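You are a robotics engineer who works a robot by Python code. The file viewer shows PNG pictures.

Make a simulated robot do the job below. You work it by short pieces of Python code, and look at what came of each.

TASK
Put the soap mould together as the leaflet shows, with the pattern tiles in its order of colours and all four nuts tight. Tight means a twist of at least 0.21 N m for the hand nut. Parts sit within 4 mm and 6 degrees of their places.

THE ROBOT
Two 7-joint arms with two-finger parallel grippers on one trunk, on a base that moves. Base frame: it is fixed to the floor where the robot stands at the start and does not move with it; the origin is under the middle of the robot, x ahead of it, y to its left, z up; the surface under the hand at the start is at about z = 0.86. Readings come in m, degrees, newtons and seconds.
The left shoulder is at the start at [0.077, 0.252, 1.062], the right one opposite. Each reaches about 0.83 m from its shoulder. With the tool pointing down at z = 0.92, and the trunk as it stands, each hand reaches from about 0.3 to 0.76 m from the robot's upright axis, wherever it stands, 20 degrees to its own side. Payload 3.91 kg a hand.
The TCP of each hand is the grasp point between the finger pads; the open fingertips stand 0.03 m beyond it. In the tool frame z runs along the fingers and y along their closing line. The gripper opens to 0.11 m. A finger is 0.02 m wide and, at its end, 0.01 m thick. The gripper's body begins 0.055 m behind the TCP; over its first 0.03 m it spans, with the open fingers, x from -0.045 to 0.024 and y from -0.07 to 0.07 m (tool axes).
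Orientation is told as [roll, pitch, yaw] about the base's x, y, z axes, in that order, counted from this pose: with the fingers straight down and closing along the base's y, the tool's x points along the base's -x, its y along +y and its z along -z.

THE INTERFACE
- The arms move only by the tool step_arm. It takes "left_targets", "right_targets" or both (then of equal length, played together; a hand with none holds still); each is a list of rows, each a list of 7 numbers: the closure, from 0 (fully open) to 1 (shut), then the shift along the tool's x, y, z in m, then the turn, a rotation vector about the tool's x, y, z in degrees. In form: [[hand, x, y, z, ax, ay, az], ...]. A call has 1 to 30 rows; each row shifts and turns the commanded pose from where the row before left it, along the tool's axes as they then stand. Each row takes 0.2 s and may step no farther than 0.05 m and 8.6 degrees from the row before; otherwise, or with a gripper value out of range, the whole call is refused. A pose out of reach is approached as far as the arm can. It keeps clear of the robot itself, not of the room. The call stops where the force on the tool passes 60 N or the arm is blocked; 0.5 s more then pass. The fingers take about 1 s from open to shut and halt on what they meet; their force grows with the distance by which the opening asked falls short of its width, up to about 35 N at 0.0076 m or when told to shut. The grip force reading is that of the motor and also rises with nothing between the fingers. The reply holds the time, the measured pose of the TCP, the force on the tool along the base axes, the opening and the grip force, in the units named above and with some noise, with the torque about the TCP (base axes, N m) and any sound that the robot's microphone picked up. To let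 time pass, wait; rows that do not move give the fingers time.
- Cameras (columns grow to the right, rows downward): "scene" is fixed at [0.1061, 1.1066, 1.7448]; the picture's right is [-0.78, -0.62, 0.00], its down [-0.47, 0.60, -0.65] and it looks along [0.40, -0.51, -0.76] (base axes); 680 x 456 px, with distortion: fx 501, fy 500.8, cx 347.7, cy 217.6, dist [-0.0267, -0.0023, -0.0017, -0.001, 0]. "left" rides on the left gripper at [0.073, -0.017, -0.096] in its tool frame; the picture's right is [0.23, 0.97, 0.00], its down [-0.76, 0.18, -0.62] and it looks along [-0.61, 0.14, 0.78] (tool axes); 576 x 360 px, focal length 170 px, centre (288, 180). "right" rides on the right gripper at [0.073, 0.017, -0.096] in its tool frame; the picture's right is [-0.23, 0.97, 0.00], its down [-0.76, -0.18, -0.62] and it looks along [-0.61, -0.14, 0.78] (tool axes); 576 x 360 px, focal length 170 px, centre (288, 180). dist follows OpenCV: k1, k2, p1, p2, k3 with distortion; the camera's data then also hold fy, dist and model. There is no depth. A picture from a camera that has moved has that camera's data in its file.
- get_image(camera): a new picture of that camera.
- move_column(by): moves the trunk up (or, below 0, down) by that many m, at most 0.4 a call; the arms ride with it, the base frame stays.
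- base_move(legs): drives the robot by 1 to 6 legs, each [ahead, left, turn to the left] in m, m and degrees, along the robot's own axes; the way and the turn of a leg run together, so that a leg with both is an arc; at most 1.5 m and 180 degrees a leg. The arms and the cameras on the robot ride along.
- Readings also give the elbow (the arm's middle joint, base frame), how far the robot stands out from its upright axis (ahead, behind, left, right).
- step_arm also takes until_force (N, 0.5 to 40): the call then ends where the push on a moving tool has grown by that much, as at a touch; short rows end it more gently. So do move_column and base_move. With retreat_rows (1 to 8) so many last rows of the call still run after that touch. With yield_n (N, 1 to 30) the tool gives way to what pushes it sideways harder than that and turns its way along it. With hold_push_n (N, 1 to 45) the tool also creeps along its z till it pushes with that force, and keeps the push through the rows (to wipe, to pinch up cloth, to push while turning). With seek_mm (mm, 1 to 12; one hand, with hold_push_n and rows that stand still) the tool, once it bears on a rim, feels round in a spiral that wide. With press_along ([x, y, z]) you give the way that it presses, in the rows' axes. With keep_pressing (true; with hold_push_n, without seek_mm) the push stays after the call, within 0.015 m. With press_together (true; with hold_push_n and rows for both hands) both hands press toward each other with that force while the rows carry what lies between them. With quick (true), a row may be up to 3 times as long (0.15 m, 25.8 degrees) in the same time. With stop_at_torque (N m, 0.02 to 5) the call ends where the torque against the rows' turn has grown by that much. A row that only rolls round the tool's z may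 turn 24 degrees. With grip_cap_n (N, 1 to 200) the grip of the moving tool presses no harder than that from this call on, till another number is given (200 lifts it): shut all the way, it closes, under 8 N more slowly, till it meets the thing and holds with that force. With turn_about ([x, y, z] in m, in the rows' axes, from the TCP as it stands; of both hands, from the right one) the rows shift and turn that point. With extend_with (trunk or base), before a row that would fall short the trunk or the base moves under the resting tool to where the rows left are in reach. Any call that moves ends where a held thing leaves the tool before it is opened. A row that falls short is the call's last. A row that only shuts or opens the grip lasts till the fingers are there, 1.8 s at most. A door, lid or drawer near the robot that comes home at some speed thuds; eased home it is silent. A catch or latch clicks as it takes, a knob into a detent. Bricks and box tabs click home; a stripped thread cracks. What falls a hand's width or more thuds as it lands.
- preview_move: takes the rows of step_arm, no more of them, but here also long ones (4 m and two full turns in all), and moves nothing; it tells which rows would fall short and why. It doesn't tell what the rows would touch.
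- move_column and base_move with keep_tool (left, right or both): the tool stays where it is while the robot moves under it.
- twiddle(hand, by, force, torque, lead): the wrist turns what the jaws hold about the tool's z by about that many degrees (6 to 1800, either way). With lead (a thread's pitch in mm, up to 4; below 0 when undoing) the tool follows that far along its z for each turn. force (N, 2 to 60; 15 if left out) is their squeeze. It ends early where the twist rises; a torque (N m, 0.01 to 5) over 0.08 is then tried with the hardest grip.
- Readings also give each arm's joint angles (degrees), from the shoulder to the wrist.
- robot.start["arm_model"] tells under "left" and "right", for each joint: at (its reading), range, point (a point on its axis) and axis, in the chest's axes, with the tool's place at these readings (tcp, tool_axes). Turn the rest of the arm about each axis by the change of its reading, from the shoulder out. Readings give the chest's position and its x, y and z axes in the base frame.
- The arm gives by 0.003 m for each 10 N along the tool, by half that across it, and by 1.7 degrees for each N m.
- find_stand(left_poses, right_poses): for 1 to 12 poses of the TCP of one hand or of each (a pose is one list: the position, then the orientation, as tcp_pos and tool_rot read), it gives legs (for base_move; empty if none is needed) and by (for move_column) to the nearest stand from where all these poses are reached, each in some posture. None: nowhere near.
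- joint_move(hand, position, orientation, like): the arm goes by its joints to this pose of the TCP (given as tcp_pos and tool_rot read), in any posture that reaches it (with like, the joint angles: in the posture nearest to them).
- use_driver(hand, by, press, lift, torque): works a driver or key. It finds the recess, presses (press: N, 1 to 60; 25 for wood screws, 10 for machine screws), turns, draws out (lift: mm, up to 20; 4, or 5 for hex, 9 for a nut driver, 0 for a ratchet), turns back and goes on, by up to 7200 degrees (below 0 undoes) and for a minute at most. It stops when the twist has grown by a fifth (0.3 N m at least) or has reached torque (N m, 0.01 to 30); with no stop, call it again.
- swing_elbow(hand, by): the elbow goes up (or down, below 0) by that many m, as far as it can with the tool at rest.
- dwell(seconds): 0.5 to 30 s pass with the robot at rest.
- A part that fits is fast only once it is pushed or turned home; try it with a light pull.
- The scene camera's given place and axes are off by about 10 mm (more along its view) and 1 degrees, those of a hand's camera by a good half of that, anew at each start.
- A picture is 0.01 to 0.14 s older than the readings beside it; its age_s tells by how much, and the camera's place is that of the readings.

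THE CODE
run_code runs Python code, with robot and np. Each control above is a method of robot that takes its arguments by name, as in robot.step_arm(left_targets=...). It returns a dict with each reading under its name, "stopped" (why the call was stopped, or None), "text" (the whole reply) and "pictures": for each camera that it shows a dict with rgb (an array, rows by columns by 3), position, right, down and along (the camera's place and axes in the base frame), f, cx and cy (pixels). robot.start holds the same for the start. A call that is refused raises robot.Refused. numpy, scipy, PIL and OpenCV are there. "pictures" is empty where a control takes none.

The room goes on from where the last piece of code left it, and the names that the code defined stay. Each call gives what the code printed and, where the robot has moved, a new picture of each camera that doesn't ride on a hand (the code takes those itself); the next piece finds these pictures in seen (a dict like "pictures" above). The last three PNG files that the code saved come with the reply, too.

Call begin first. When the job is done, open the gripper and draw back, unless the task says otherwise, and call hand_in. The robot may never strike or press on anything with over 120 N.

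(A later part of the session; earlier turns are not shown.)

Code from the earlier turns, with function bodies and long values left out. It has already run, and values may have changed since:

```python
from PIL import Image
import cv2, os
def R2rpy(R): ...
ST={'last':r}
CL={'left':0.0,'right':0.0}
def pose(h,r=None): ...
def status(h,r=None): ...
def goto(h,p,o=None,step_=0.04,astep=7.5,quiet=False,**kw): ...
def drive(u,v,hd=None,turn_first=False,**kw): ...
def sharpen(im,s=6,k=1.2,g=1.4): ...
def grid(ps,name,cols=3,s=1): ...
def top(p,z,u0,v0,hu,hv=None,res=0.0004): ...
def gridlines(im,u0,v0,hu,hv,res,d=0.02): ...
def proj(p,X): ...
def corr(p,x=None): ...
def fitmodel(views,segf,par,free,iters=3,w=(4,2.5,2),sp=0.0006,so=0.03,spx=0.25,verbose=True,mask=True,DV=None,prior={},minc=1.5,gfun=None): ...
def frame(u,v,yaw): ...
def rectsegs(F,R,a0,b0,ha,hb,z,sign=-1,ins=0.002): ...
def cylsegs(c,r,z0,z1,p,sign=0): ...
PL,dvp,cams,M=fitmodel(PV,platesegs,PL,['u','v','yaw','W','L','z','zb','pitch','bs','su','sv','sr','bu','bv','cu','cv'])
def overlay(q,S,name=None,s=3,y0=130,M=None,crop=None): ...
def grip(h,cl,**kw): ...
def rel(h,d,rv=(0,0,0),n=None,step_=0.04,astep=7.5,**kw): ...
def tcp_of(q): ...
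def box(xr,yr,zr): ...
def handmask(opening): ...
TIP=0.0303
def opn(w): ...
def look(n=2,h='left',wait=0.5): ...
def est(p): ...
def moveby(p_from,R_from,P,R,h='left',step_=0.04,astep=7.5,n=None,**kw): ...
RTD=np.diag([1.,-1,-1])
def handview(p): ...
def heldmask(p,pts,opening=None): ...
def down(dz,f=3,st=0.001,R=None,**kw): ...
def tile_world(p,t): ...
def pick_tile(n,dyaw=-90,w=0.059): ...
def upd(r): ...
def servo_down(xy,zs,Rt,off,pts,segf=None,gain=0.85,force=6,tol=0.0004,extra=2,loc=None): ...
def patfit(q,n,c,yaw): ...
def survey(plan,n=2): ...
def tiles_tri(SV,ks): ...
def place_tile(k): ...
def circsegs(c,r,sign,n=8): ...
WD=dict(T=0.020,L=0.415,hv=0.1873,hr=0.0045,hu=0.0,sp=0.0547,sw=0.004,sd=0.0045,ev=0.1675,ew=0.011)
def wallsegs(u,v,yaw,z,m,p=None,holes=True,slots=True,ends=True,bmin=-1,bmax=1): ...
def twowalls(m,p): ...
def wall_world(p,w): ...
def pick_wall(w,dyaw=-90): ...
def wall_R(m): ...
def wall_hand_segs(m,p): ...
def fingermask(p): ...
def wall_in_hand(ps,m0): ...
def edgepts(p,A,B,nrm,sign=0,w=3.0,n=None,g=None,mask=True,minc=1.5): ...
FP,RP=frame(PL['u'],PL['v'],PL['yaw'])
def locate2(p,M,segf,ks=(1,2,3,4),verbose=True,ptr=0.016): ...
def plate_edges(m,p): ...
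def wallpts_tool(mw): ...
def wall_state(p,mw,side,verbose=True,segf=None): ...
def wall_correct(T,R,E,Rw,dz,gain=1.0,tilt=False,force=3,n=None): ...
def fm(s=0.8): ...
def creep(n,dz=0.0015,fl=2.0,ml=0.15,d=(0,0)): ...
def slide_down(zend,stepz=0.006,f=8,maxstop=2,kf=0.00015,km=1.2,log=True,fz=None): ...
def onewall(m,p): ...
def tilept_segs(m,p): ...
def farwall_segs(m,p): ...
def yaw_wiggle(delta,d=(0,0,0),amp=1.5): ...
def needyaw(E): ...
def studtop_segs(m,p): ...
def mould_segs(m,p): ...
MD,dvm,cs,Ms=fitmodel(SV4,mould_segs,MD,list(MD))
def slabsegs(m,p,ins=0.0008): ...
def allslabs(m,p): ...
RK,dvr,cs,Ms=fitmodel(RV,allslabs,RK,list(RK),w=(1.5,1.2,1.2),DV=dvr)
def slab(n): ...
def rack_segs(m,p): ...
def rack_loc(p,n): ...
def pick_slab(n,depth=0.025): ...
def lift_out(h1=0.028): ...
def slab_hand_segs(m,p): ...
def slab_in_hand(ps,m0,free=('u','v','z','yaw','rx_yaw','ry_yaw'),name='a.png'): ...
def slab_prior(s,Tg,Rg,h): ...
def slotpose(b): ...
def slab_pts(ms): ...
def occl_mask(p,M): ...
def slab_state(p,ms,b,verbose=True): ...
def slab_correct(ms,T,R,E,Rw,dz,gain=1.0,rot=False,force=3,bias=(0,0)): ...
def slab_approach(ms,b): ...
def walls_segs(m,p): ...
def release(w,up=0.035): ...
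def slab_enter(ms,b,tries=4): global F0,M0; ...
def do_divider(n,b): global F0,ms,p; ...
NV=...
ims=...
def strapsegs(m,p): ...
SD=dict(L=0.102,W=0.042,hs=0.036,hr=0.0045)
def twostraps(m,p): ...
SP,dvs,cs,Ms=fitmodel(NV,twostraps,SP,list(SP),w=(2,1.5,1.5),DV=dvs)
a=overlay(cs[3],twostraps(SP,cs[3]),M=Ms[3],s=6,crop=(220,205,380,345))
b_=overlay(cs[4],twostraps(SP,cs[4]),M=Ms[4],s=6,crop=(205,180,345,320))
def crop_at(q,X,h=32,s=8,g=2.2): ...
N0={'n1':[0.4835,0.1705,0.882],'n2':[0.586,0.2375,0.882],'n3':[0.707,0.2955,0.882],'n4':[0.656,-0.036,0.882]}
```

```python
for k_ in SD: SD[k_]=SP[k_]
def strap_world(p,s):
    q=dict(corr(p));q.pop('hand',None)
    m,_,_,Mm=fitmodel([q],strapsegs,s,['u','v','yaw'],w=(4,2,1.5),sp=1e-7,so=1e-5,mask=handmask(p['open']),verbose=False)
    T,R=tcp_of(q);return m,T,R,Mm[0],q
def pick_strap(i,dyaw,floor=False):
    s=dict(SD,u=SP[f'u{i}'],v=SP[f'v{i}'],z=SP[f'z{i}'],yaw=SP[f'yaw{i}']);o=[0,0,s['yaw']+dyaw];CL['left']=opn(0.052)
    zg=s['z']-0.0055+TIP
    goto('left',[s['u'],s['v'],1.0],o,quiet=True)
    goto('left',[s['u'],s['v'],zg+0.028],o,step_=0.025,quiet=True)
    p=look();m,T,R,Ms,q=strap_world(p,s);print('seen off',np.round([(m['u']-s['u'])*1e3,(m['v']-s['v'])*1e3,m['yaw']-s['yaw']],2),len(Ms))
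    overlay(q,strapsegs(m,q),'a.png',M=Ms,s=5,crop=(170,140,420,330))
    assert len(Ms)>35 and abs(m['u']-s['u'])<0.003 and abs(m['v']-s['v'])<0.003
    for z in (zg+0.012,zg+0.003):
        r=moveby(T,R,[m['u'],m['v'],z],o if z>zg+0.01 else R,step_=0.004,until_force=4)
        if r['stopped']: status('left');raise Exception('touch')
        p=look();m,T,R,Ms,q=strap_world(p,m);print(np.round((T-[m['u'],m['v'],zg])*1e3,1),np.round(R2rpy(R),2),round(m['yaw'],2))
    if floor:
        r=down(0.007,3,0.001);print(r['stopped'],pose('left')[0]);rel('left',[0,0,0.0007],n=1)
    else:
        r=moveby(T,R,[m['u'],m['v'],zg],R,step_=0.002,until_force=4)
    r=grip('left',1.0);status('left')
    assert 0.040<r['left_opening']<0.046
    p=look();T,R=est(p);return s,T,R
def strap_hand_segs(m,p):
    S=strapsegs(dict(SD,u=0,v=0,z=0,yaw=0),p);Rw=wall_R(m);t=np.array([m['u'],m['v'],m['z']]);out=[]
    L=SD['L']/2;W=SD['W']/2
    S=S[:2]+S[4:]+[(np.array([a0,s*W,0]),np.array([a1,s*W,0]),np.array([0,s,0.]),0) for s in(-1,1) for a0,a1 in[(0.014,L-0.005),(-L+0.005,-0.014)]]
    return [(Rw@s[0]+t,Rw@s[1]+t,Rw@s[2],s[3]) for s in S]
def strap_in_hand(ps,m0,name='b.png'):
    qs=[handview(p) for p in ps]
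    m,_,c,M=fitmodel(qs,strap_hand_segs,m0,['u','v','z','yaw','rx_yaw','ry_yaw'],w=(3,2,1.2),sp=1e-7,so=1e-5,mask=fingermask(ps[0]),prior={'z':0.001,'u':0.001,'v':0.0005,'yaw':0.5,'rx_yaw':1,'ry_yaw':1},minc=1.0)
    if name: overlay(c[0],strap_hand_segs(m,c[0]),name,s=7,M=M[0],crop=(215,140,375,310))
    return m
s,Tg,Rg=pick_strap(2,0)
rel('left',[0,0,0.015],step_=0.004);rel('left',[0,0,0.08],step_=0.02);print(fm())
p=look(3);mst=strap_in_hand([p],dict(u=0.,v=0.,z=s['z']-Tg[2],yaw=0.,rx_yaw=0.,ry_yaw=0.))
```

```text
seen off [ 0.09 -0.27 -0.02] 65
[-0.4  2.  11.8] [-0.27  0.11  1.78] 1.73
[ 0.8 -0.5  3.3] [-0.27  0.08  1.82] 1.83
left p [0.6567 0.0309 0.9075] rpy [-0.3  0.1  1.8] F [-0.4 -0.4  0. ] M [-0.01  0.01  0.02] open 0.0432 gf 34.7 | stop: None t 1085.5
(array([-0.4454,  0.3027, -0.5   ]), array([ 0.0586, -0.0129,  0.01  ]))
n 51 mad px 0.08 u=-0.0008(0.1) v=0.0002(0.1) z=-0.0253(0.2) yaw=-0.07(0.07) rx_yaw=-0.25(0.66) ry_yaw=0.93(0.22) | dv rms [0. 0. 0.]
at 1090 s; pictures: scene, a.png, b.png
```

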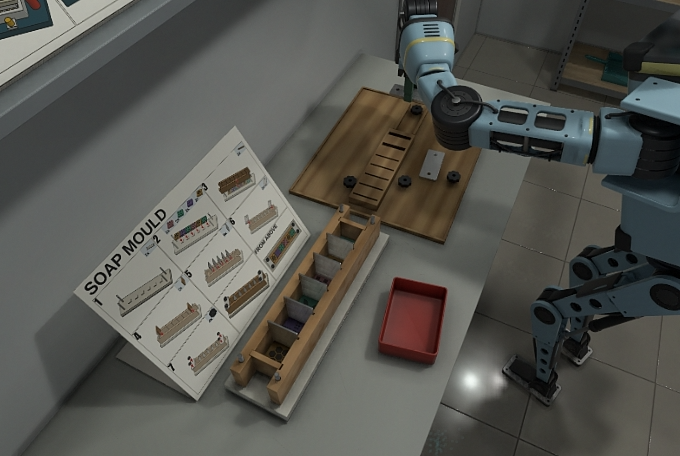

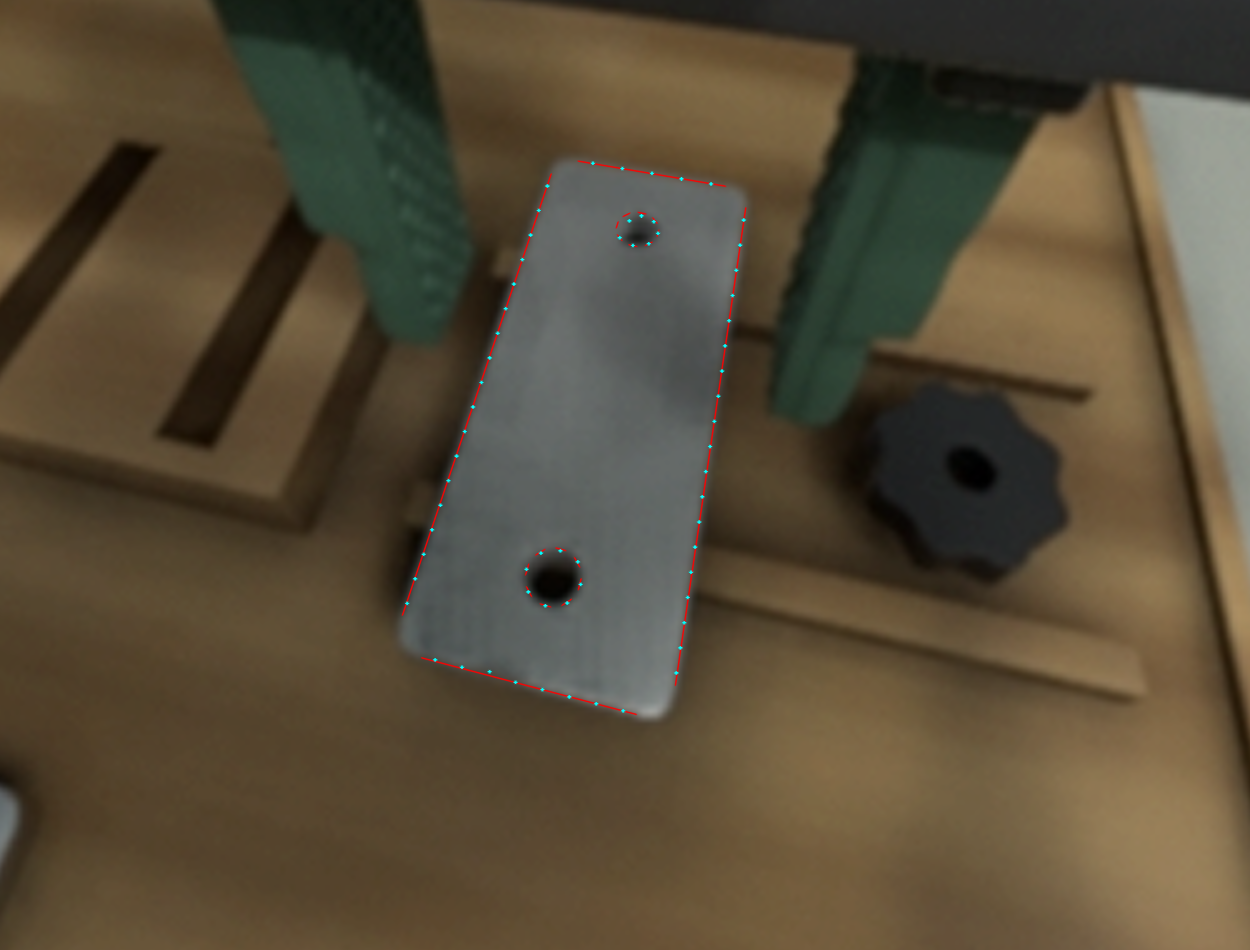

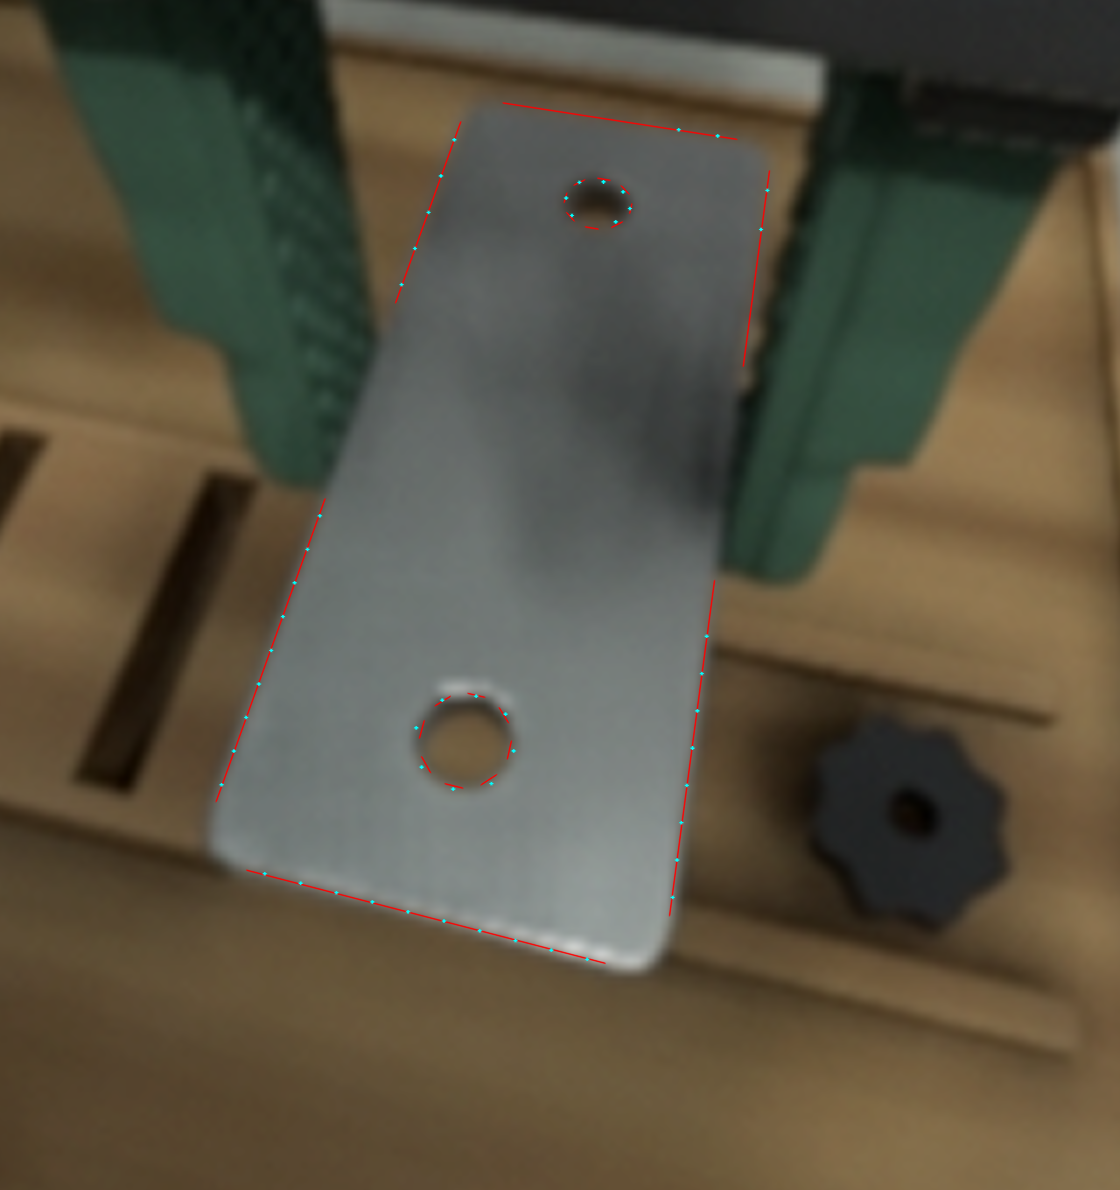

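```python
mst['ry_yaw']=0.3;mst['rx_yaw']=0.
def strap_pts(m): return (box([-0.052,0.052],[-0.022,0.022],[0,-0.006])@wall_R(m).T+[m['u'],m['v'],m['z']])@RTD
ZS=0.968
def stud_xy(a,b):
    F,R=frame(MD['pu'],MD['pv'],MD['pyaw']);return F(a*PL['su'],b*WD['hv'],0)
def stud_segs(p,ends=(-1,1),z0=0.955):
    S=[]
    for a in(-1,1):
        for b in ends:
            c=stud_xy(a,b)
            if np.linalg.norm((c-p['position'])[:2])<0.17: S+=cylsegs(c,0.004,z0,0.966,p,0)
    return S
def plate_near(p):
    F,R=frame(MD['pu'],MD['pv'],MD['pyaw']);S=[]
    b0=(R.T@(p['position']-F(0,0,0)))[1];lo=max(-PL['L']/2+0.004,b0-0.15);hi=min(PL['L']/2-0.004,b0+0.15)
    if p['position'][0]<0.575: S.append((F(-PL['W']/2,lo,PL['z']),F(-PL['W']/2,hi,PL['z']),-R[:,0],-1))
    return S
def all_segs(m,p): return walls_segs(m,p)+plate_near(p)
goto('left',[0.62,0.30,1.04],[0,0,0],quiet=True)
drive(0.02,0.2,None)
EV=[]
for P in ([0.62,0.385,1.025],[0.65,0.39,1.02],[0.62,0.51,1.03]):
    goto('left',P,[0,0,-0.8],quiet=True);EV.append(look(3))
def check_studs(EV,pts,end):
    cams=[];ms_=[]
    for p in EV:
        M=occl_mask(p,heldmask(p,pts));T,R,q,Ms=locate2(p,M,all_segs,ks=());print();q=dict(q);q.pop('hand',None);q.pop('raw',None);cams.append(q)
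    out={}
    for a in(-1,1):
        c=stud_xy(a,end)
        m,_,cs_,Mm=fitmodel(cams,lambda m,p:cylsegs(np.array([m['u'],m['v'],0]),m['r'],0.954,0.965,p,0),dict(u=c[0],v=c[1],r=0.004),['u','v','r'],w=(2,1.5,1.5),sp=1e-7,so=1e-5,mask=heldmask(EV[0],pts),prior={'u':0.001,'v':0.001,'r':0.0003})
        out[a]=np.array([m['u'],m['v'],0]);print(a,np.round((out[a]-c)*1e3,2))
    return cams,out
cams,so_=check_studs(EV,strap_pts(mst),-1)
def studmarks(end): return sum([circsegs(stud_xy(a,end)+[0,0,ZS],0.0032,0,12) for a in(-1,1)],[])
Image.fromarray(np.vstack([np.hstack([crop_at(dict(q,rgb=q['rgb']),stud_xy(a,-1)+[0,0,0.96],24,10,1.3) for q in cams]) for a in(1,-1)])).save('a.png')
overlay(cams[0],all_segs(0,cams[0])+studmarks(-1)+stud_segs(cams[0]),'b.png',s=7,crop=(110,160,340,320))
```

```text
base [  0.021   0.202 -21.2  ] None dt 2.2 [0.519, 0.28, 0.626, 0.623]
  loc e 35 p [] shift [ 0.2  0.2 -1.2] [-0.   -0.04  0.  ] 
  loc e 58 p [] shift [0.  0.8 0.4] [ 0.01 -0.   -0.  ] 
  loc e 74 p [] shift [ 0.6  0.6 -1.1] [-0.   -0.07 -0.03] 
n 3 mad px 0.05 u=0.5822(0.2) v=0.4446(0.3) r=0.0041(0.1) | dv rms [0. 0. 0.]
-1 [-0.24  0.92  0.  ]
n 1 mad px 0.05 u=0.6548(0.9) v=0.4433(0.6) r=0.0039(0.3) | dv rms [0. 0. 0.]
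1 [0.36 0.64 0.  ]
at 1098 s; pictures: scene, a.png, b.png
```

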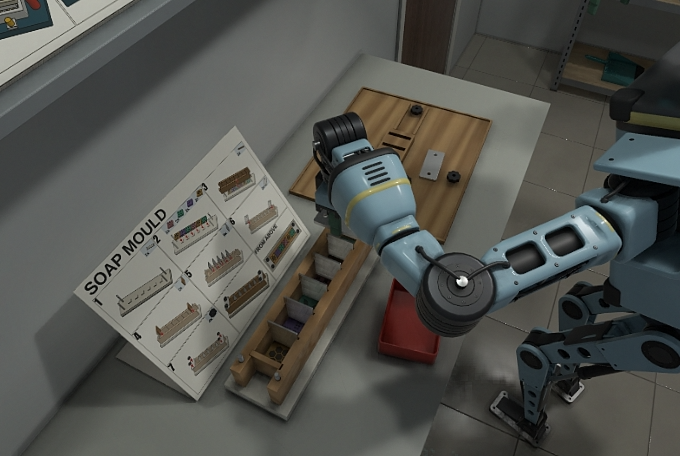

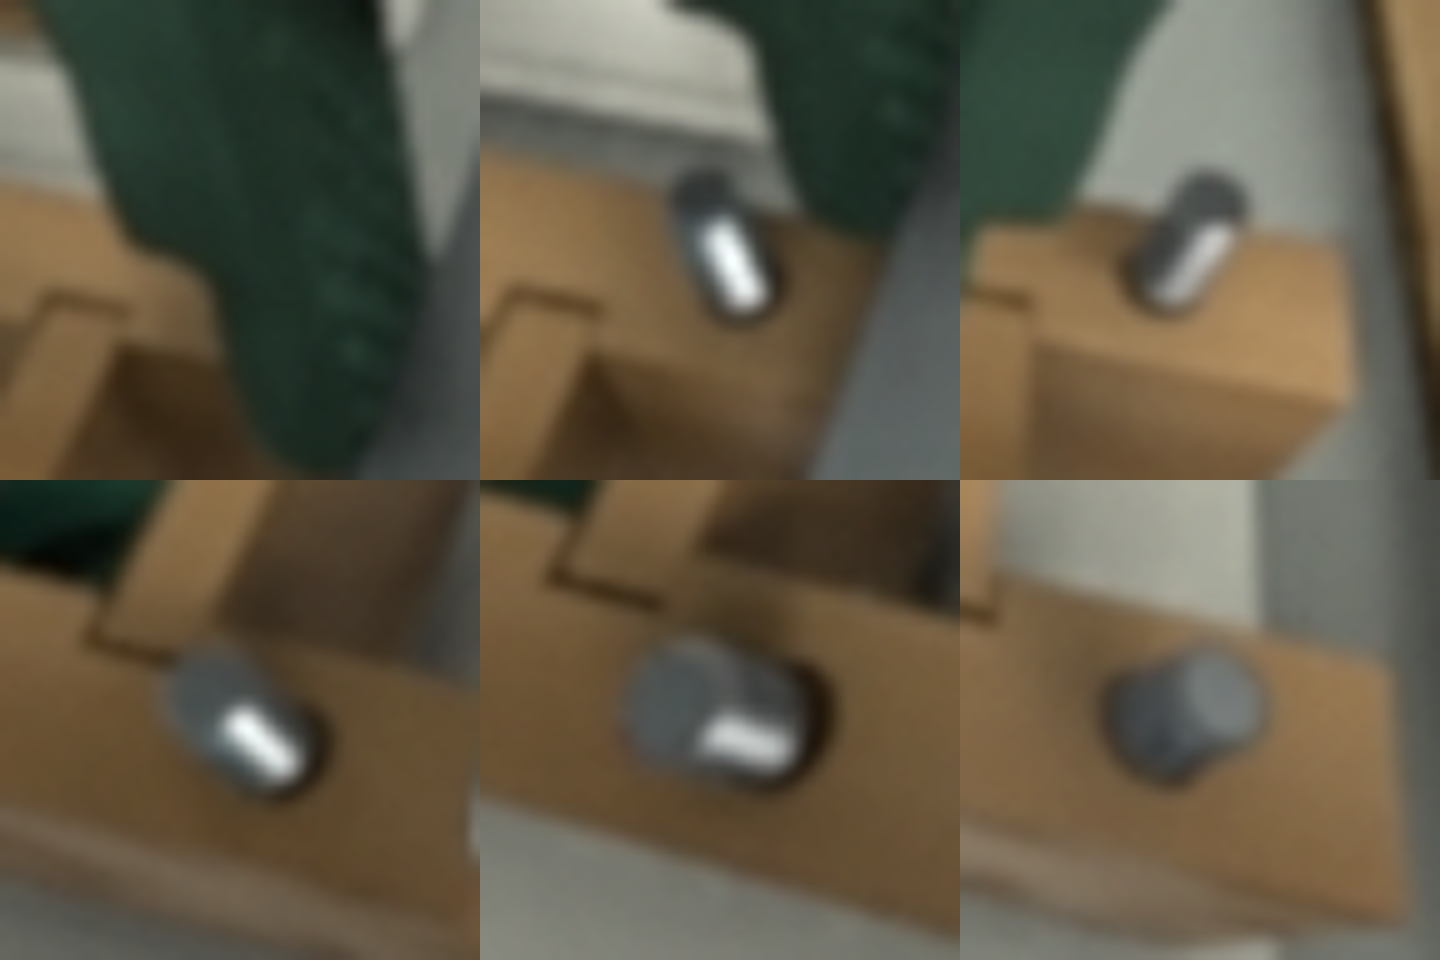

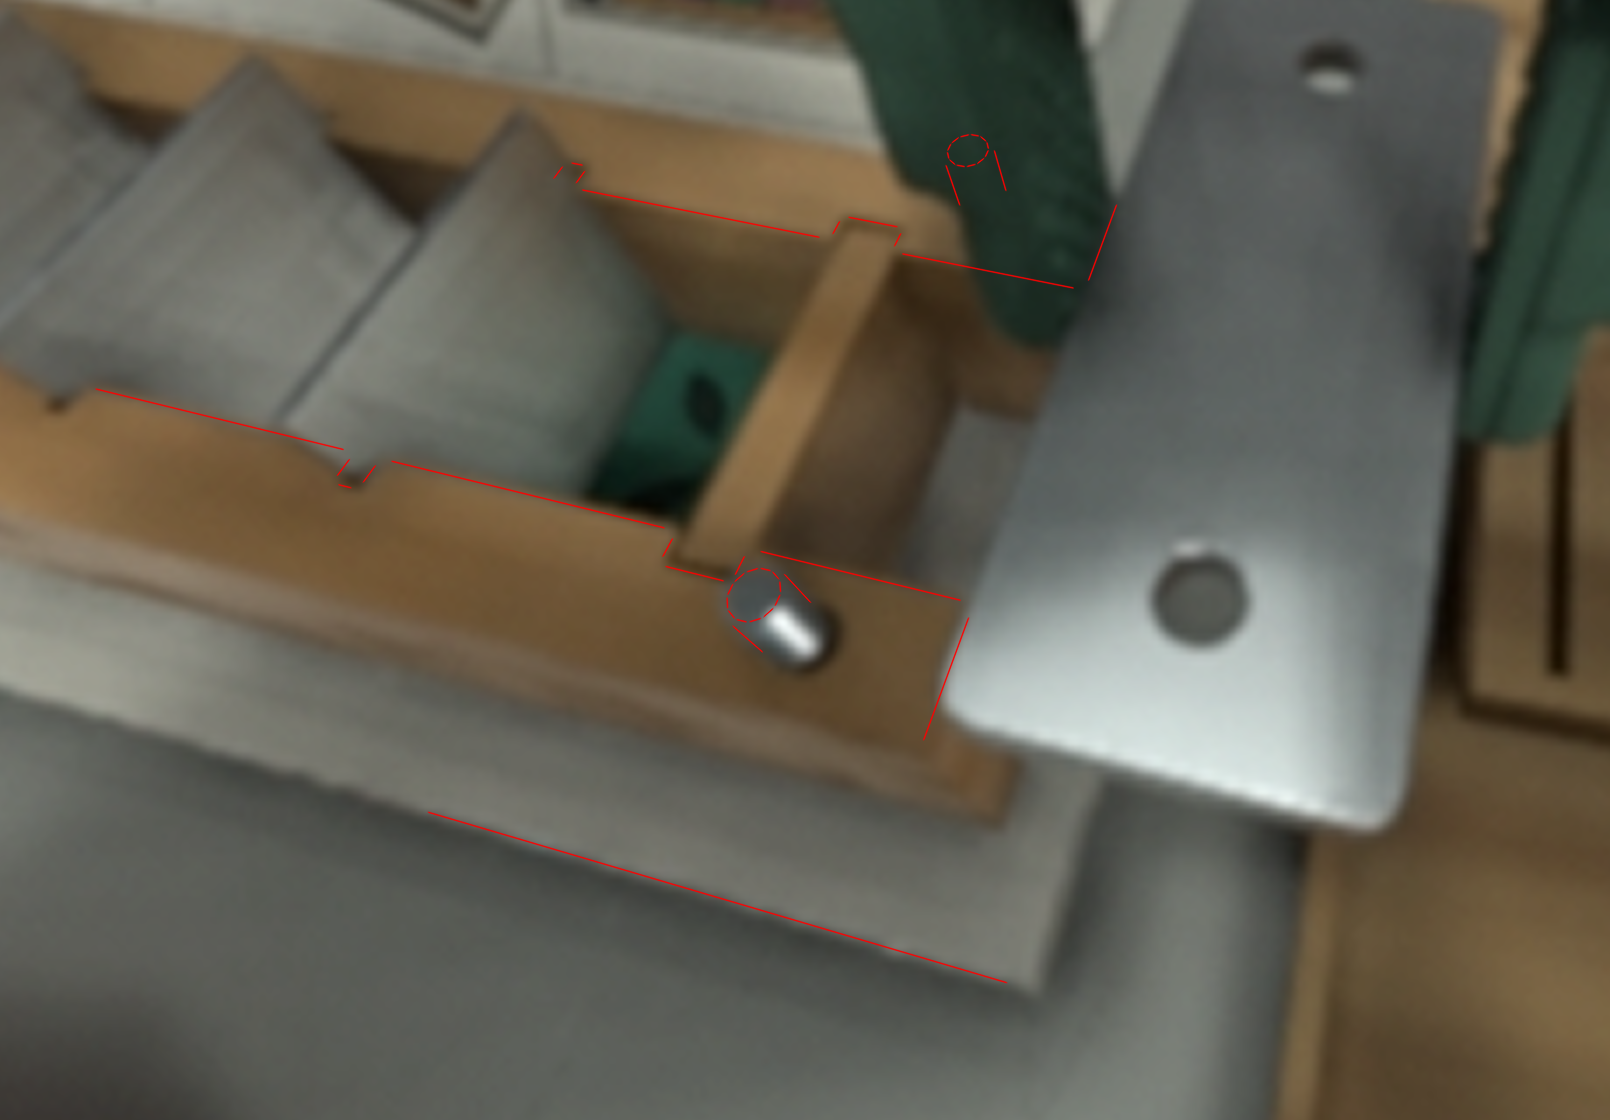

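```python
def plate_near(p):
    F,R=frame(MD['pu'],MD['pv'],MD['pyaw']);S=[]
    b0=(R.T@(p['position']-F(0,0,0)))[1];lo=max(-PL['L']/2+0.004,b0-0.15);hi=min(PL['L']/2-0.004,b0+0.15)
    if p['position'][0]<0.575: S.append((F(-PL['W']/2,lo,PL['z']),F(-PL['W']/2,hi,PL['z']),-R[:,0],-1))
    return S
STUDOFF={-1:np.array([0,0.0006,0]),1:np.array([0,0.0,0])}
def strap_state(p,m,end,verbose=True):
    M=occl_mask(p,heldmask(p,strap_pts(m)));T,R,q,Ms=locate2(p,M,all_segs,ks=(),verbose=verbose)
    Rw=R@RTD@wall_R(m);t=T+R@RTD@np.array([m['u'],m['v'],m['z']])
    H=np.array([t+Rw@np.array([s*0.036,0,-0.006]) for s in(1,-1)])
    E=np.array([RP.T@(stud_xy(s,end)+STUDOFF[end]-H[i]) for i,s in enumerate((-1,1))]);E[:,2]=H[:,2]
    if verbose: print('\n   need mm u %.2f | v near %.2f far %.2f | z bottom'%(E[:,0].mean()*1e3,E[0,1]*1e3,E[1,1]*1e3),E[:,2],'tilt',np.round(np.degrees((RP.T@Rw[:,2])[:2]),2))
    return T,R,q,Ms,E,Rw
def strap_approach(m,end):
    c=(stud_xy(1,end)+stud_xy(-1,end))/2;hz=0.006-m['z'];mm=dict(m,h=0.006,w=0.072)
    goto('left',[c[0],c[1],1.035],[0,0,MD['pyaw']],quiet=True)
    goto('left',[c[0],c[1],ZS+0.018+hz],[0,0,MD['pyaw']],step_=0.01,quiet=True)
    p=look();T,R,q,Ms,E,Rw=strap_state(p,m,end)
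    for i,zt in enumerate([0.010,0.005,0.0025]):
        r=slab_correct(mm,T,R,E,Rw,ZS+zt-E[:,2].min(),1.0 if i==0 else 0.6,rot=(i==0))
        p=look();T,R,q,Ms,E,Rw=strap_state(p,m,end)
        if r['stopped']: break
    return p,T,R,q,Ms,E,Rw
p,T,R,q,Ms,E,Rw=strap_approach(mst,-1)
overlay(q,all_segs(0,q),'a.png',M=Ms,s=6,crop=(110,140,370,340))
Image.fromarray(np.hstack([crop_at(q,stud_xy(a,-1)+[0,0,ZS+0.005],14,20,1.5) for a in(-1,1)])).save('b.png')
```

```text
loc e 40 p [] shift [ 0.2 -0.  -0.7] [-0.01 -0.02 -0.01] 
   need mm u -1.15 | v near -1.51 far -1.71 | z bottom [0.9868 0.9874] tilt [-0.52 -0.08]
  loc e 40 p [] shift [-0.2  0.  -0.5] [-0.01 -0.02  0.04] 
   need mm u 0.59 | v near 0.94 far 0.84 | z bottom [0.977  0.9769] tilt [0.01 0.15]
  loc e 42 p [] shift [-0.   0.  -1.5] [-0.01 -0.03  0.07] 
   need mm u 0.83 | v near -0.33 far -0.50 | z bottom [0.9729 0.9728] tilt [0.04 0.14]
  loc e 41 p [] shift [ 0.  -0.  -0.6] [-0.01 -0.02  0.05] 
   need mm u -0.46 | v near 0.58 far 0.43 | z bottom [0.9708 0.9709] tilt [-0.03  0.13]
at 1105 s; pictures: scene, a.png, b.png
```

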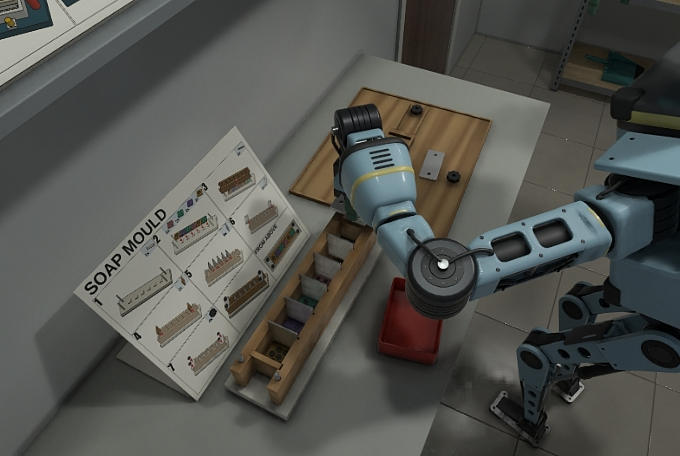

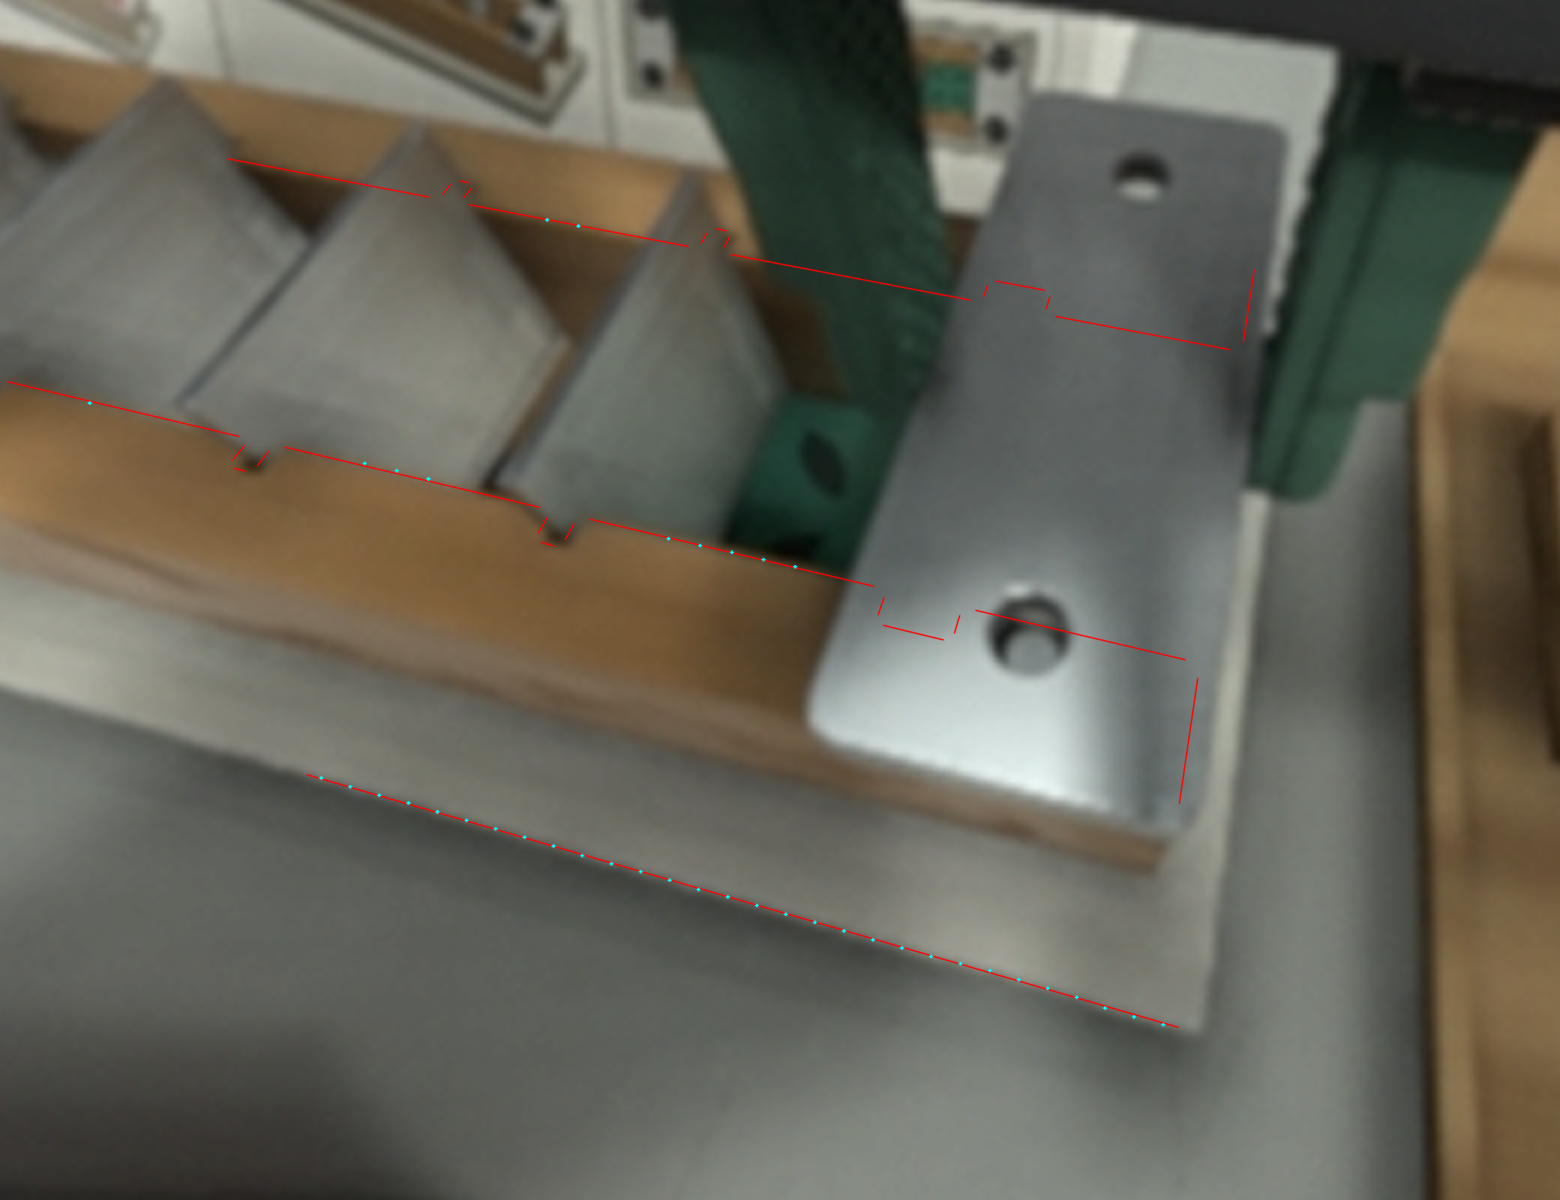

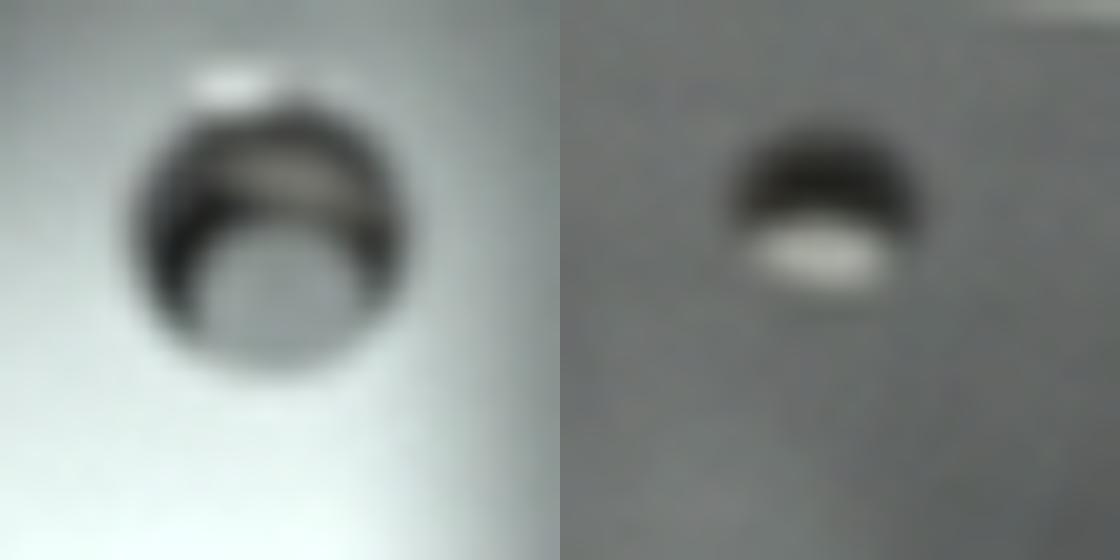

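```python
import inspect
status('left')
print(mst)
```

```text
left p [0.6189 0.4432 1.0026] rpy [-0.2  0.3 -0.7] F [-0.1 -0.4 -1.8] M [-0.02 -0.02  0.  ] open 0.0432 gf 35.0 | stop: None t 1104.8
{'u': np.float64(-0.0007849801362243888), 'v': np.float64(0.0001749593692996947), 'z': np.float64(-0.025326687665109957), 'yaw': np.float64(-0.07491167400345031), 'rx_yaw': 0.0, 'ry_yaw': 0.3}
at 1105 s; pictures: none, as the robot has not moved
```

```python
p=look();T,R,q,Ms,E,Rw=strap_state(p,mst,-1)
from PIL import Image
im=np.clip(p['rgb'][::-1,::-1].astype(float)*1.6,0,255).astype(np.uint8)
Image.fromarray(cv2.resize(im,None,fx=2.5,fy=2.5,interpolation=cv2.INTER_CUBIC)).save('a.png')
print(T,R2rpy(R))
```

```text
loc e 40 p [] shift [ 0.  -0.  -0.6] [-0.01 -0.02  0.05] 
   need mm u -0.44 | v near 0.47 far 0.33 | z bottom [0.9708 0.9709] tilt [-0.03  0.14]
[0.6182 0.4437 1.0022] [-0.1362  0.2718 -0.6207]
at 1105 s; pictures: scene, a.png
```

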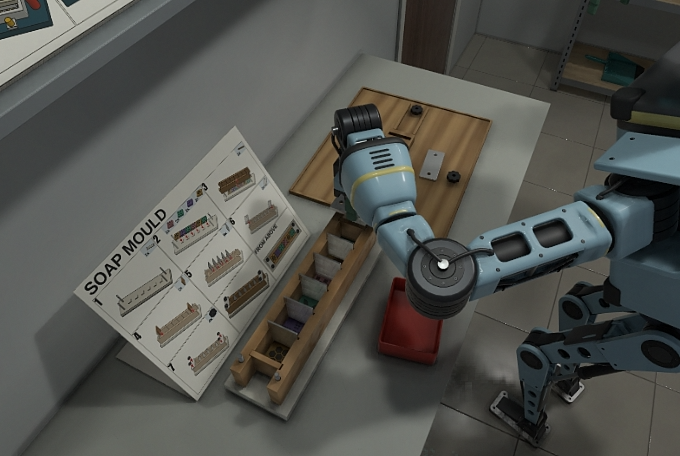

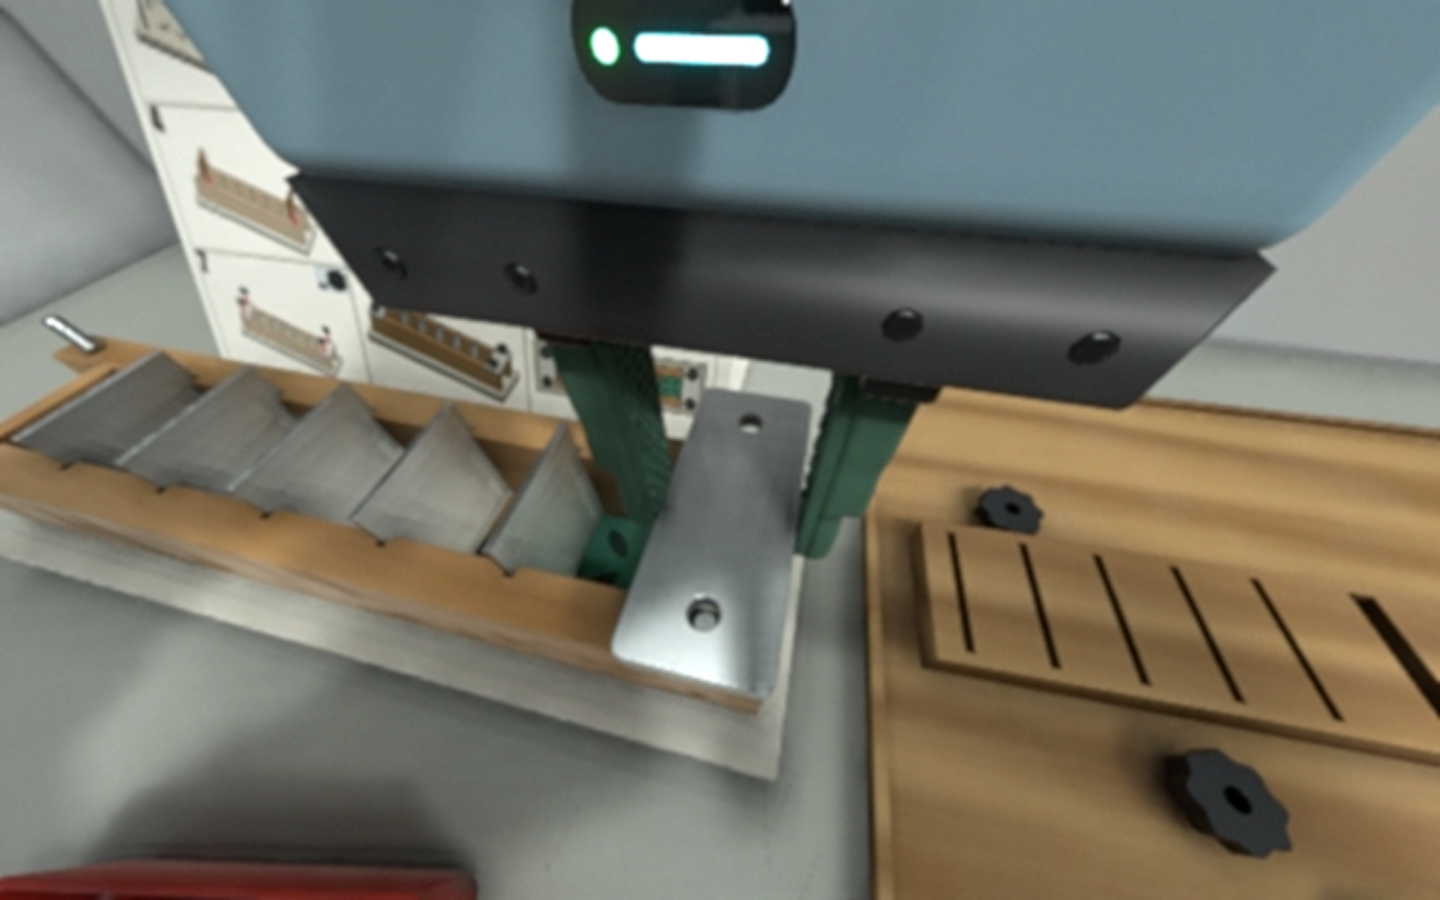

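```python
F0,M0=fm(0.8);print(F0,M0)
r=rel('left',[-0.0003,0.0002,-0.0075],step_=0.001,until_force=3);status('left')
F,Mm=fm(0.6);print(F-F0,Mm-M0)
```

```text
[ 0.3262 -0.3789 -0.7   ] [-0.0326  0.0379 -0.04  ]
left p [0.6173 0.4439 0.9968] rpy [-0.3  0.1 -0.7] F [ 0.7 -1.4 -0.9] M [-0.02 -0.05 -0.02] open 0.0432 gf 34.6 | stop: None t 1108.0
[ 1.3576 -0.8104 -0.2   ] [-0.041  -0.0934 -0.04  ]
at 1109 s; pictures: scene
```

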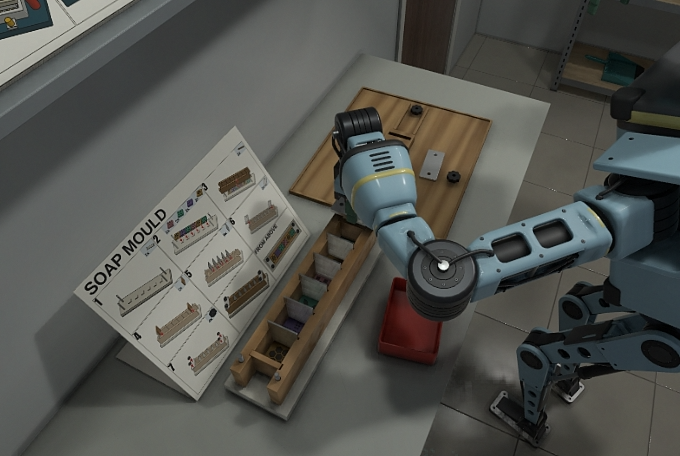

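```python
z=slide_down(0.9765,0.004,f=5,km=0.0,fz=4,kf=0.0002);status('left')
p=look();T,R,q,Ms,E,Rw=strap_state(p,mst,-1)
im=np.clip(p['rgb'][::-1,::-1].astype(float)*1.6,0,255).astype(np.uint8)
Image.fromarray(cv2.resize(im,None,fx=2.5,fy=2.5,interpolation=cv2.INTER_CUBIC)).save('a.png')
```

```text
z 0.9968 dF [ 0.4 -1.1  0. ] dM [-0.01 -0.05 -0.03] [-0.3  0.1 -0.7] 
z 0.9924 dF [-0.2  0.5 -0.2] dM [ 0.03 -0.02  0.04] [ 0.   0.4 -0.6] 
z 0.9878 dF [ 0.1  0.9 -0.3] dM [ 0.03 -0.02  0.07] [ 0.   0.4 -0.6] 
z 0.9850 dF [-0.6  0.7  0.7] dM [ 0.06 -0.07  0.  ] [ 0.   0.4 -0.6] 
z 0.9811 dF [1.  1.2 1.3] dM [ 0.   -0.17  0.08] [ 0.   0.5 -0.5] 
z 0.9813 dF [-0.1 -0.4  1.4] dM [ 0.02 -0.12  0.05] [ 0.1  0.7 -0.6] STOP
z 0.9808 dF [-0.8  0.1  0.8] dM [ 0.03 -0.03  0.06] [-0.2  0.4 -0.5] STOP
left p [0.6176 0.4425 0.9808] rpy [-0.2  0.4 -0.5] F [-0.5 -0.3  0.1] M [0.   0.01 0.02] open 0.0432 gf 34.8 | stop: None t 1118.9
  loc e 47 p [] shift [ 0.1 -0.  -1.2] [-0.01 -0.02  0.01] 
   need mm u 0.14 | v near 1.42 far 1.12 | z bottom [0.9481 0.9481] tilt [-0.02  0.24]
at 1119 s; pictures: scene, a.png
```

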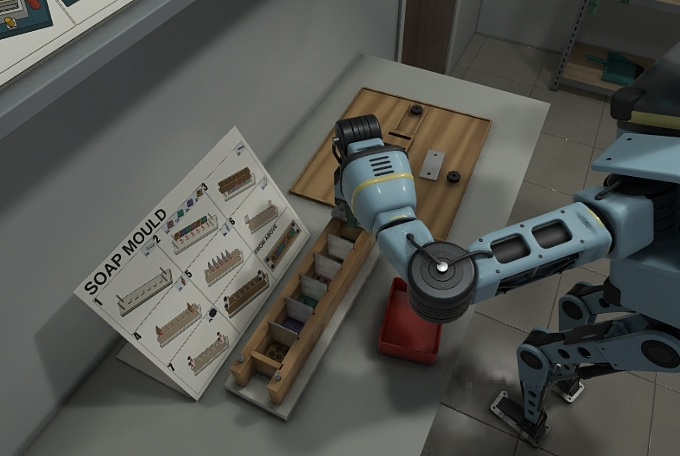

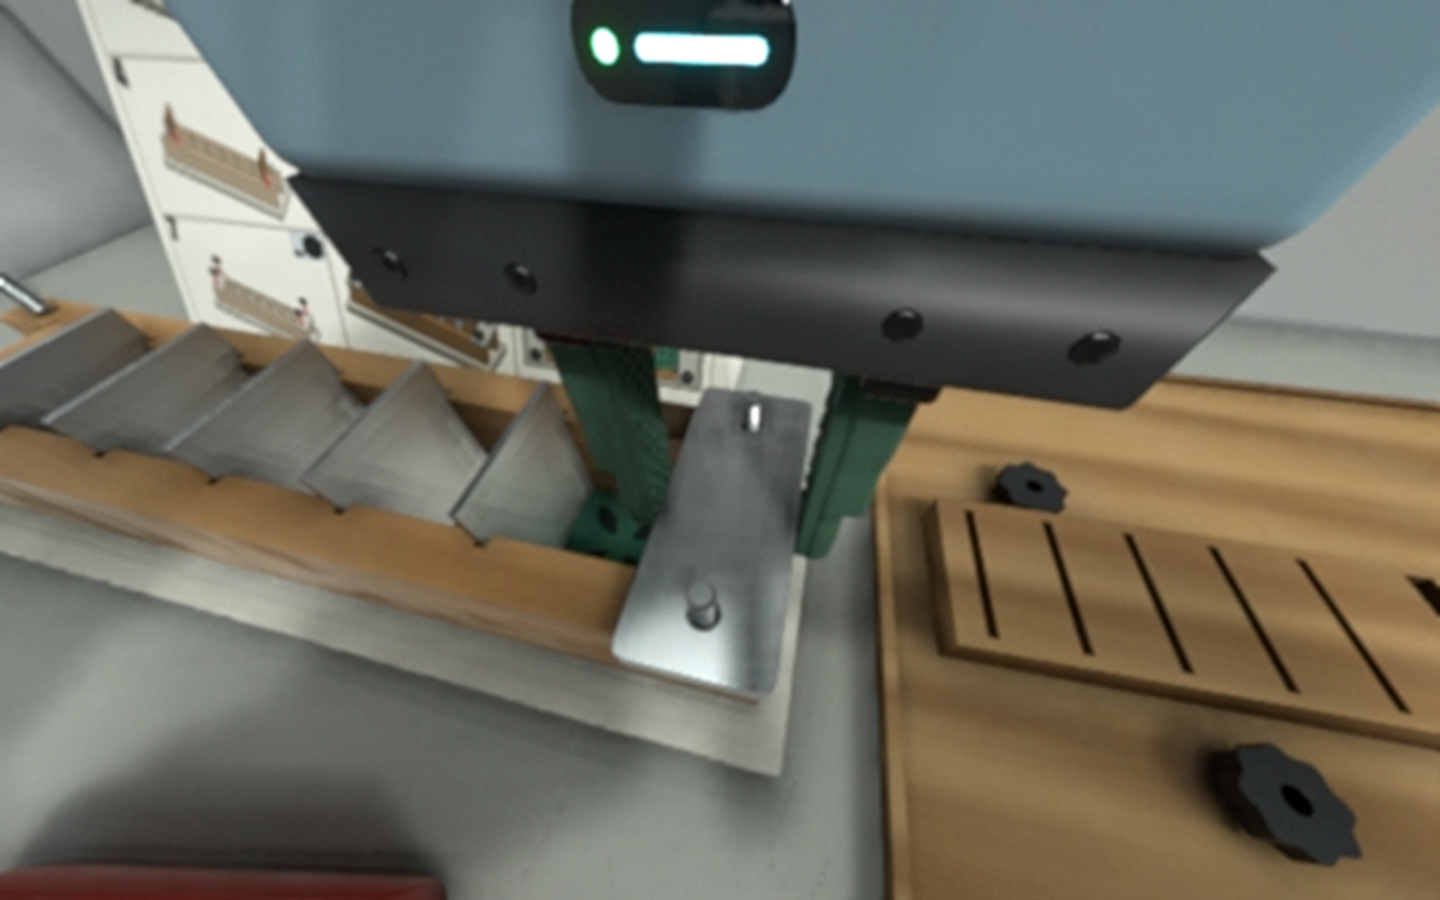

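```python
release(0.052)
p=look();PS2=p
im=np.clip(p['rgb'][::-1,::-1].astype(float)*1.6,0,255).astype(np.uint8)
Image.fromarray(cv2.resize(im,None,fx=2.5,fy=2.5,interpolation=cv2.INTER_CUBIC)).save('a.png')
status('left');print(SP,SD)
print(ST['last']['text'])
```

```text
left p [0.6191 0.4423 1.0502] rpy [-0.2  0.4 -0.5] F [-0.4 -0.2 -0.3] M [0.01 0.02 0.01] open 0.052 gf 0.0 | stop: None t 1123.1
{'L': np.float64(0.10387142990088681), 'W': np.float64(0.04378833963307381), 'hs': np.float64(0.03599146808924903), 'hr': np.float64(0.0044585866687364825), 'u1': np.float64(0.5461759728531062), 'v1': np.float64(0.14702442286867265), 'z1': np.float64(0.8741970606095509), 'yaw1': np.float64(96.3109978326101), 'u2': np.float64(0.6574418911658909), 'v2': np.float64(0.030649429661259314), 'z2': np.float64(0.8825531216671152), 'yaw2': np.float64(1.7849199344632116)} {'L': np.float64(0.10387142990088681), 'W': np.float64(0.04378833963307381), 'hs': np.float64(0.03599146808924903), 'hr': np.float64(0.0044585866687364825)}
clock: 1123.1
left_tcp_pos: [0.5097, 0.5649, 1.0502]
left_tool_rot: [-0.2, 0.4, 11.9]
left_contact_force: [-0.3, -0.3, -0.3]
left_mean force: [0.13, 0.37, -0.22]
left_moment: [0.01, 0.02, 0.01]
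left_opening: 0.052
left_grasp_force: 0.0
left_joint angles: [91.7, 68.0, -55.7, 98.1, 85.2, -106.8, 48.1]
left_elbow: [0.255, 0.7149, 1.1548]
right_tcp_pos: [0.3413, -0.2825, 1.1464]
right_tool_rot: [0.0, 0.0, -23.9]
right_contact_force: [0.1, 0.2, 0.5]
right_mean force: [0.06, 0.01, -0.36]
right_moment: [0.01, -0.05, -0.03]
right_opening: 0.1101
right_grasp_force: 0.1
right_joint angles: [131.8, 71.1, -89.2, 103.0, 101.3, -108.1, 48.8]
right_elbow: [0.0654, -0.3761, 1.2352]
trunk travel left (down, up): [-0.446, 0.068]
robot x, y, heading: [-0.0228, 0.2016, -8.8]
stands out: [0.52, 0.28, 0.624, 0.624]
chest position: [0.0069, 0.1949, 1.1939]
chest axes: [[0.9213, -0.1438, -0.3614], [0.1542, 0.988, 0.0], [0.3571, -0.0557, 0.9324]]
stops so far: 1
at 1123 s; pictures: scene, a.png
```

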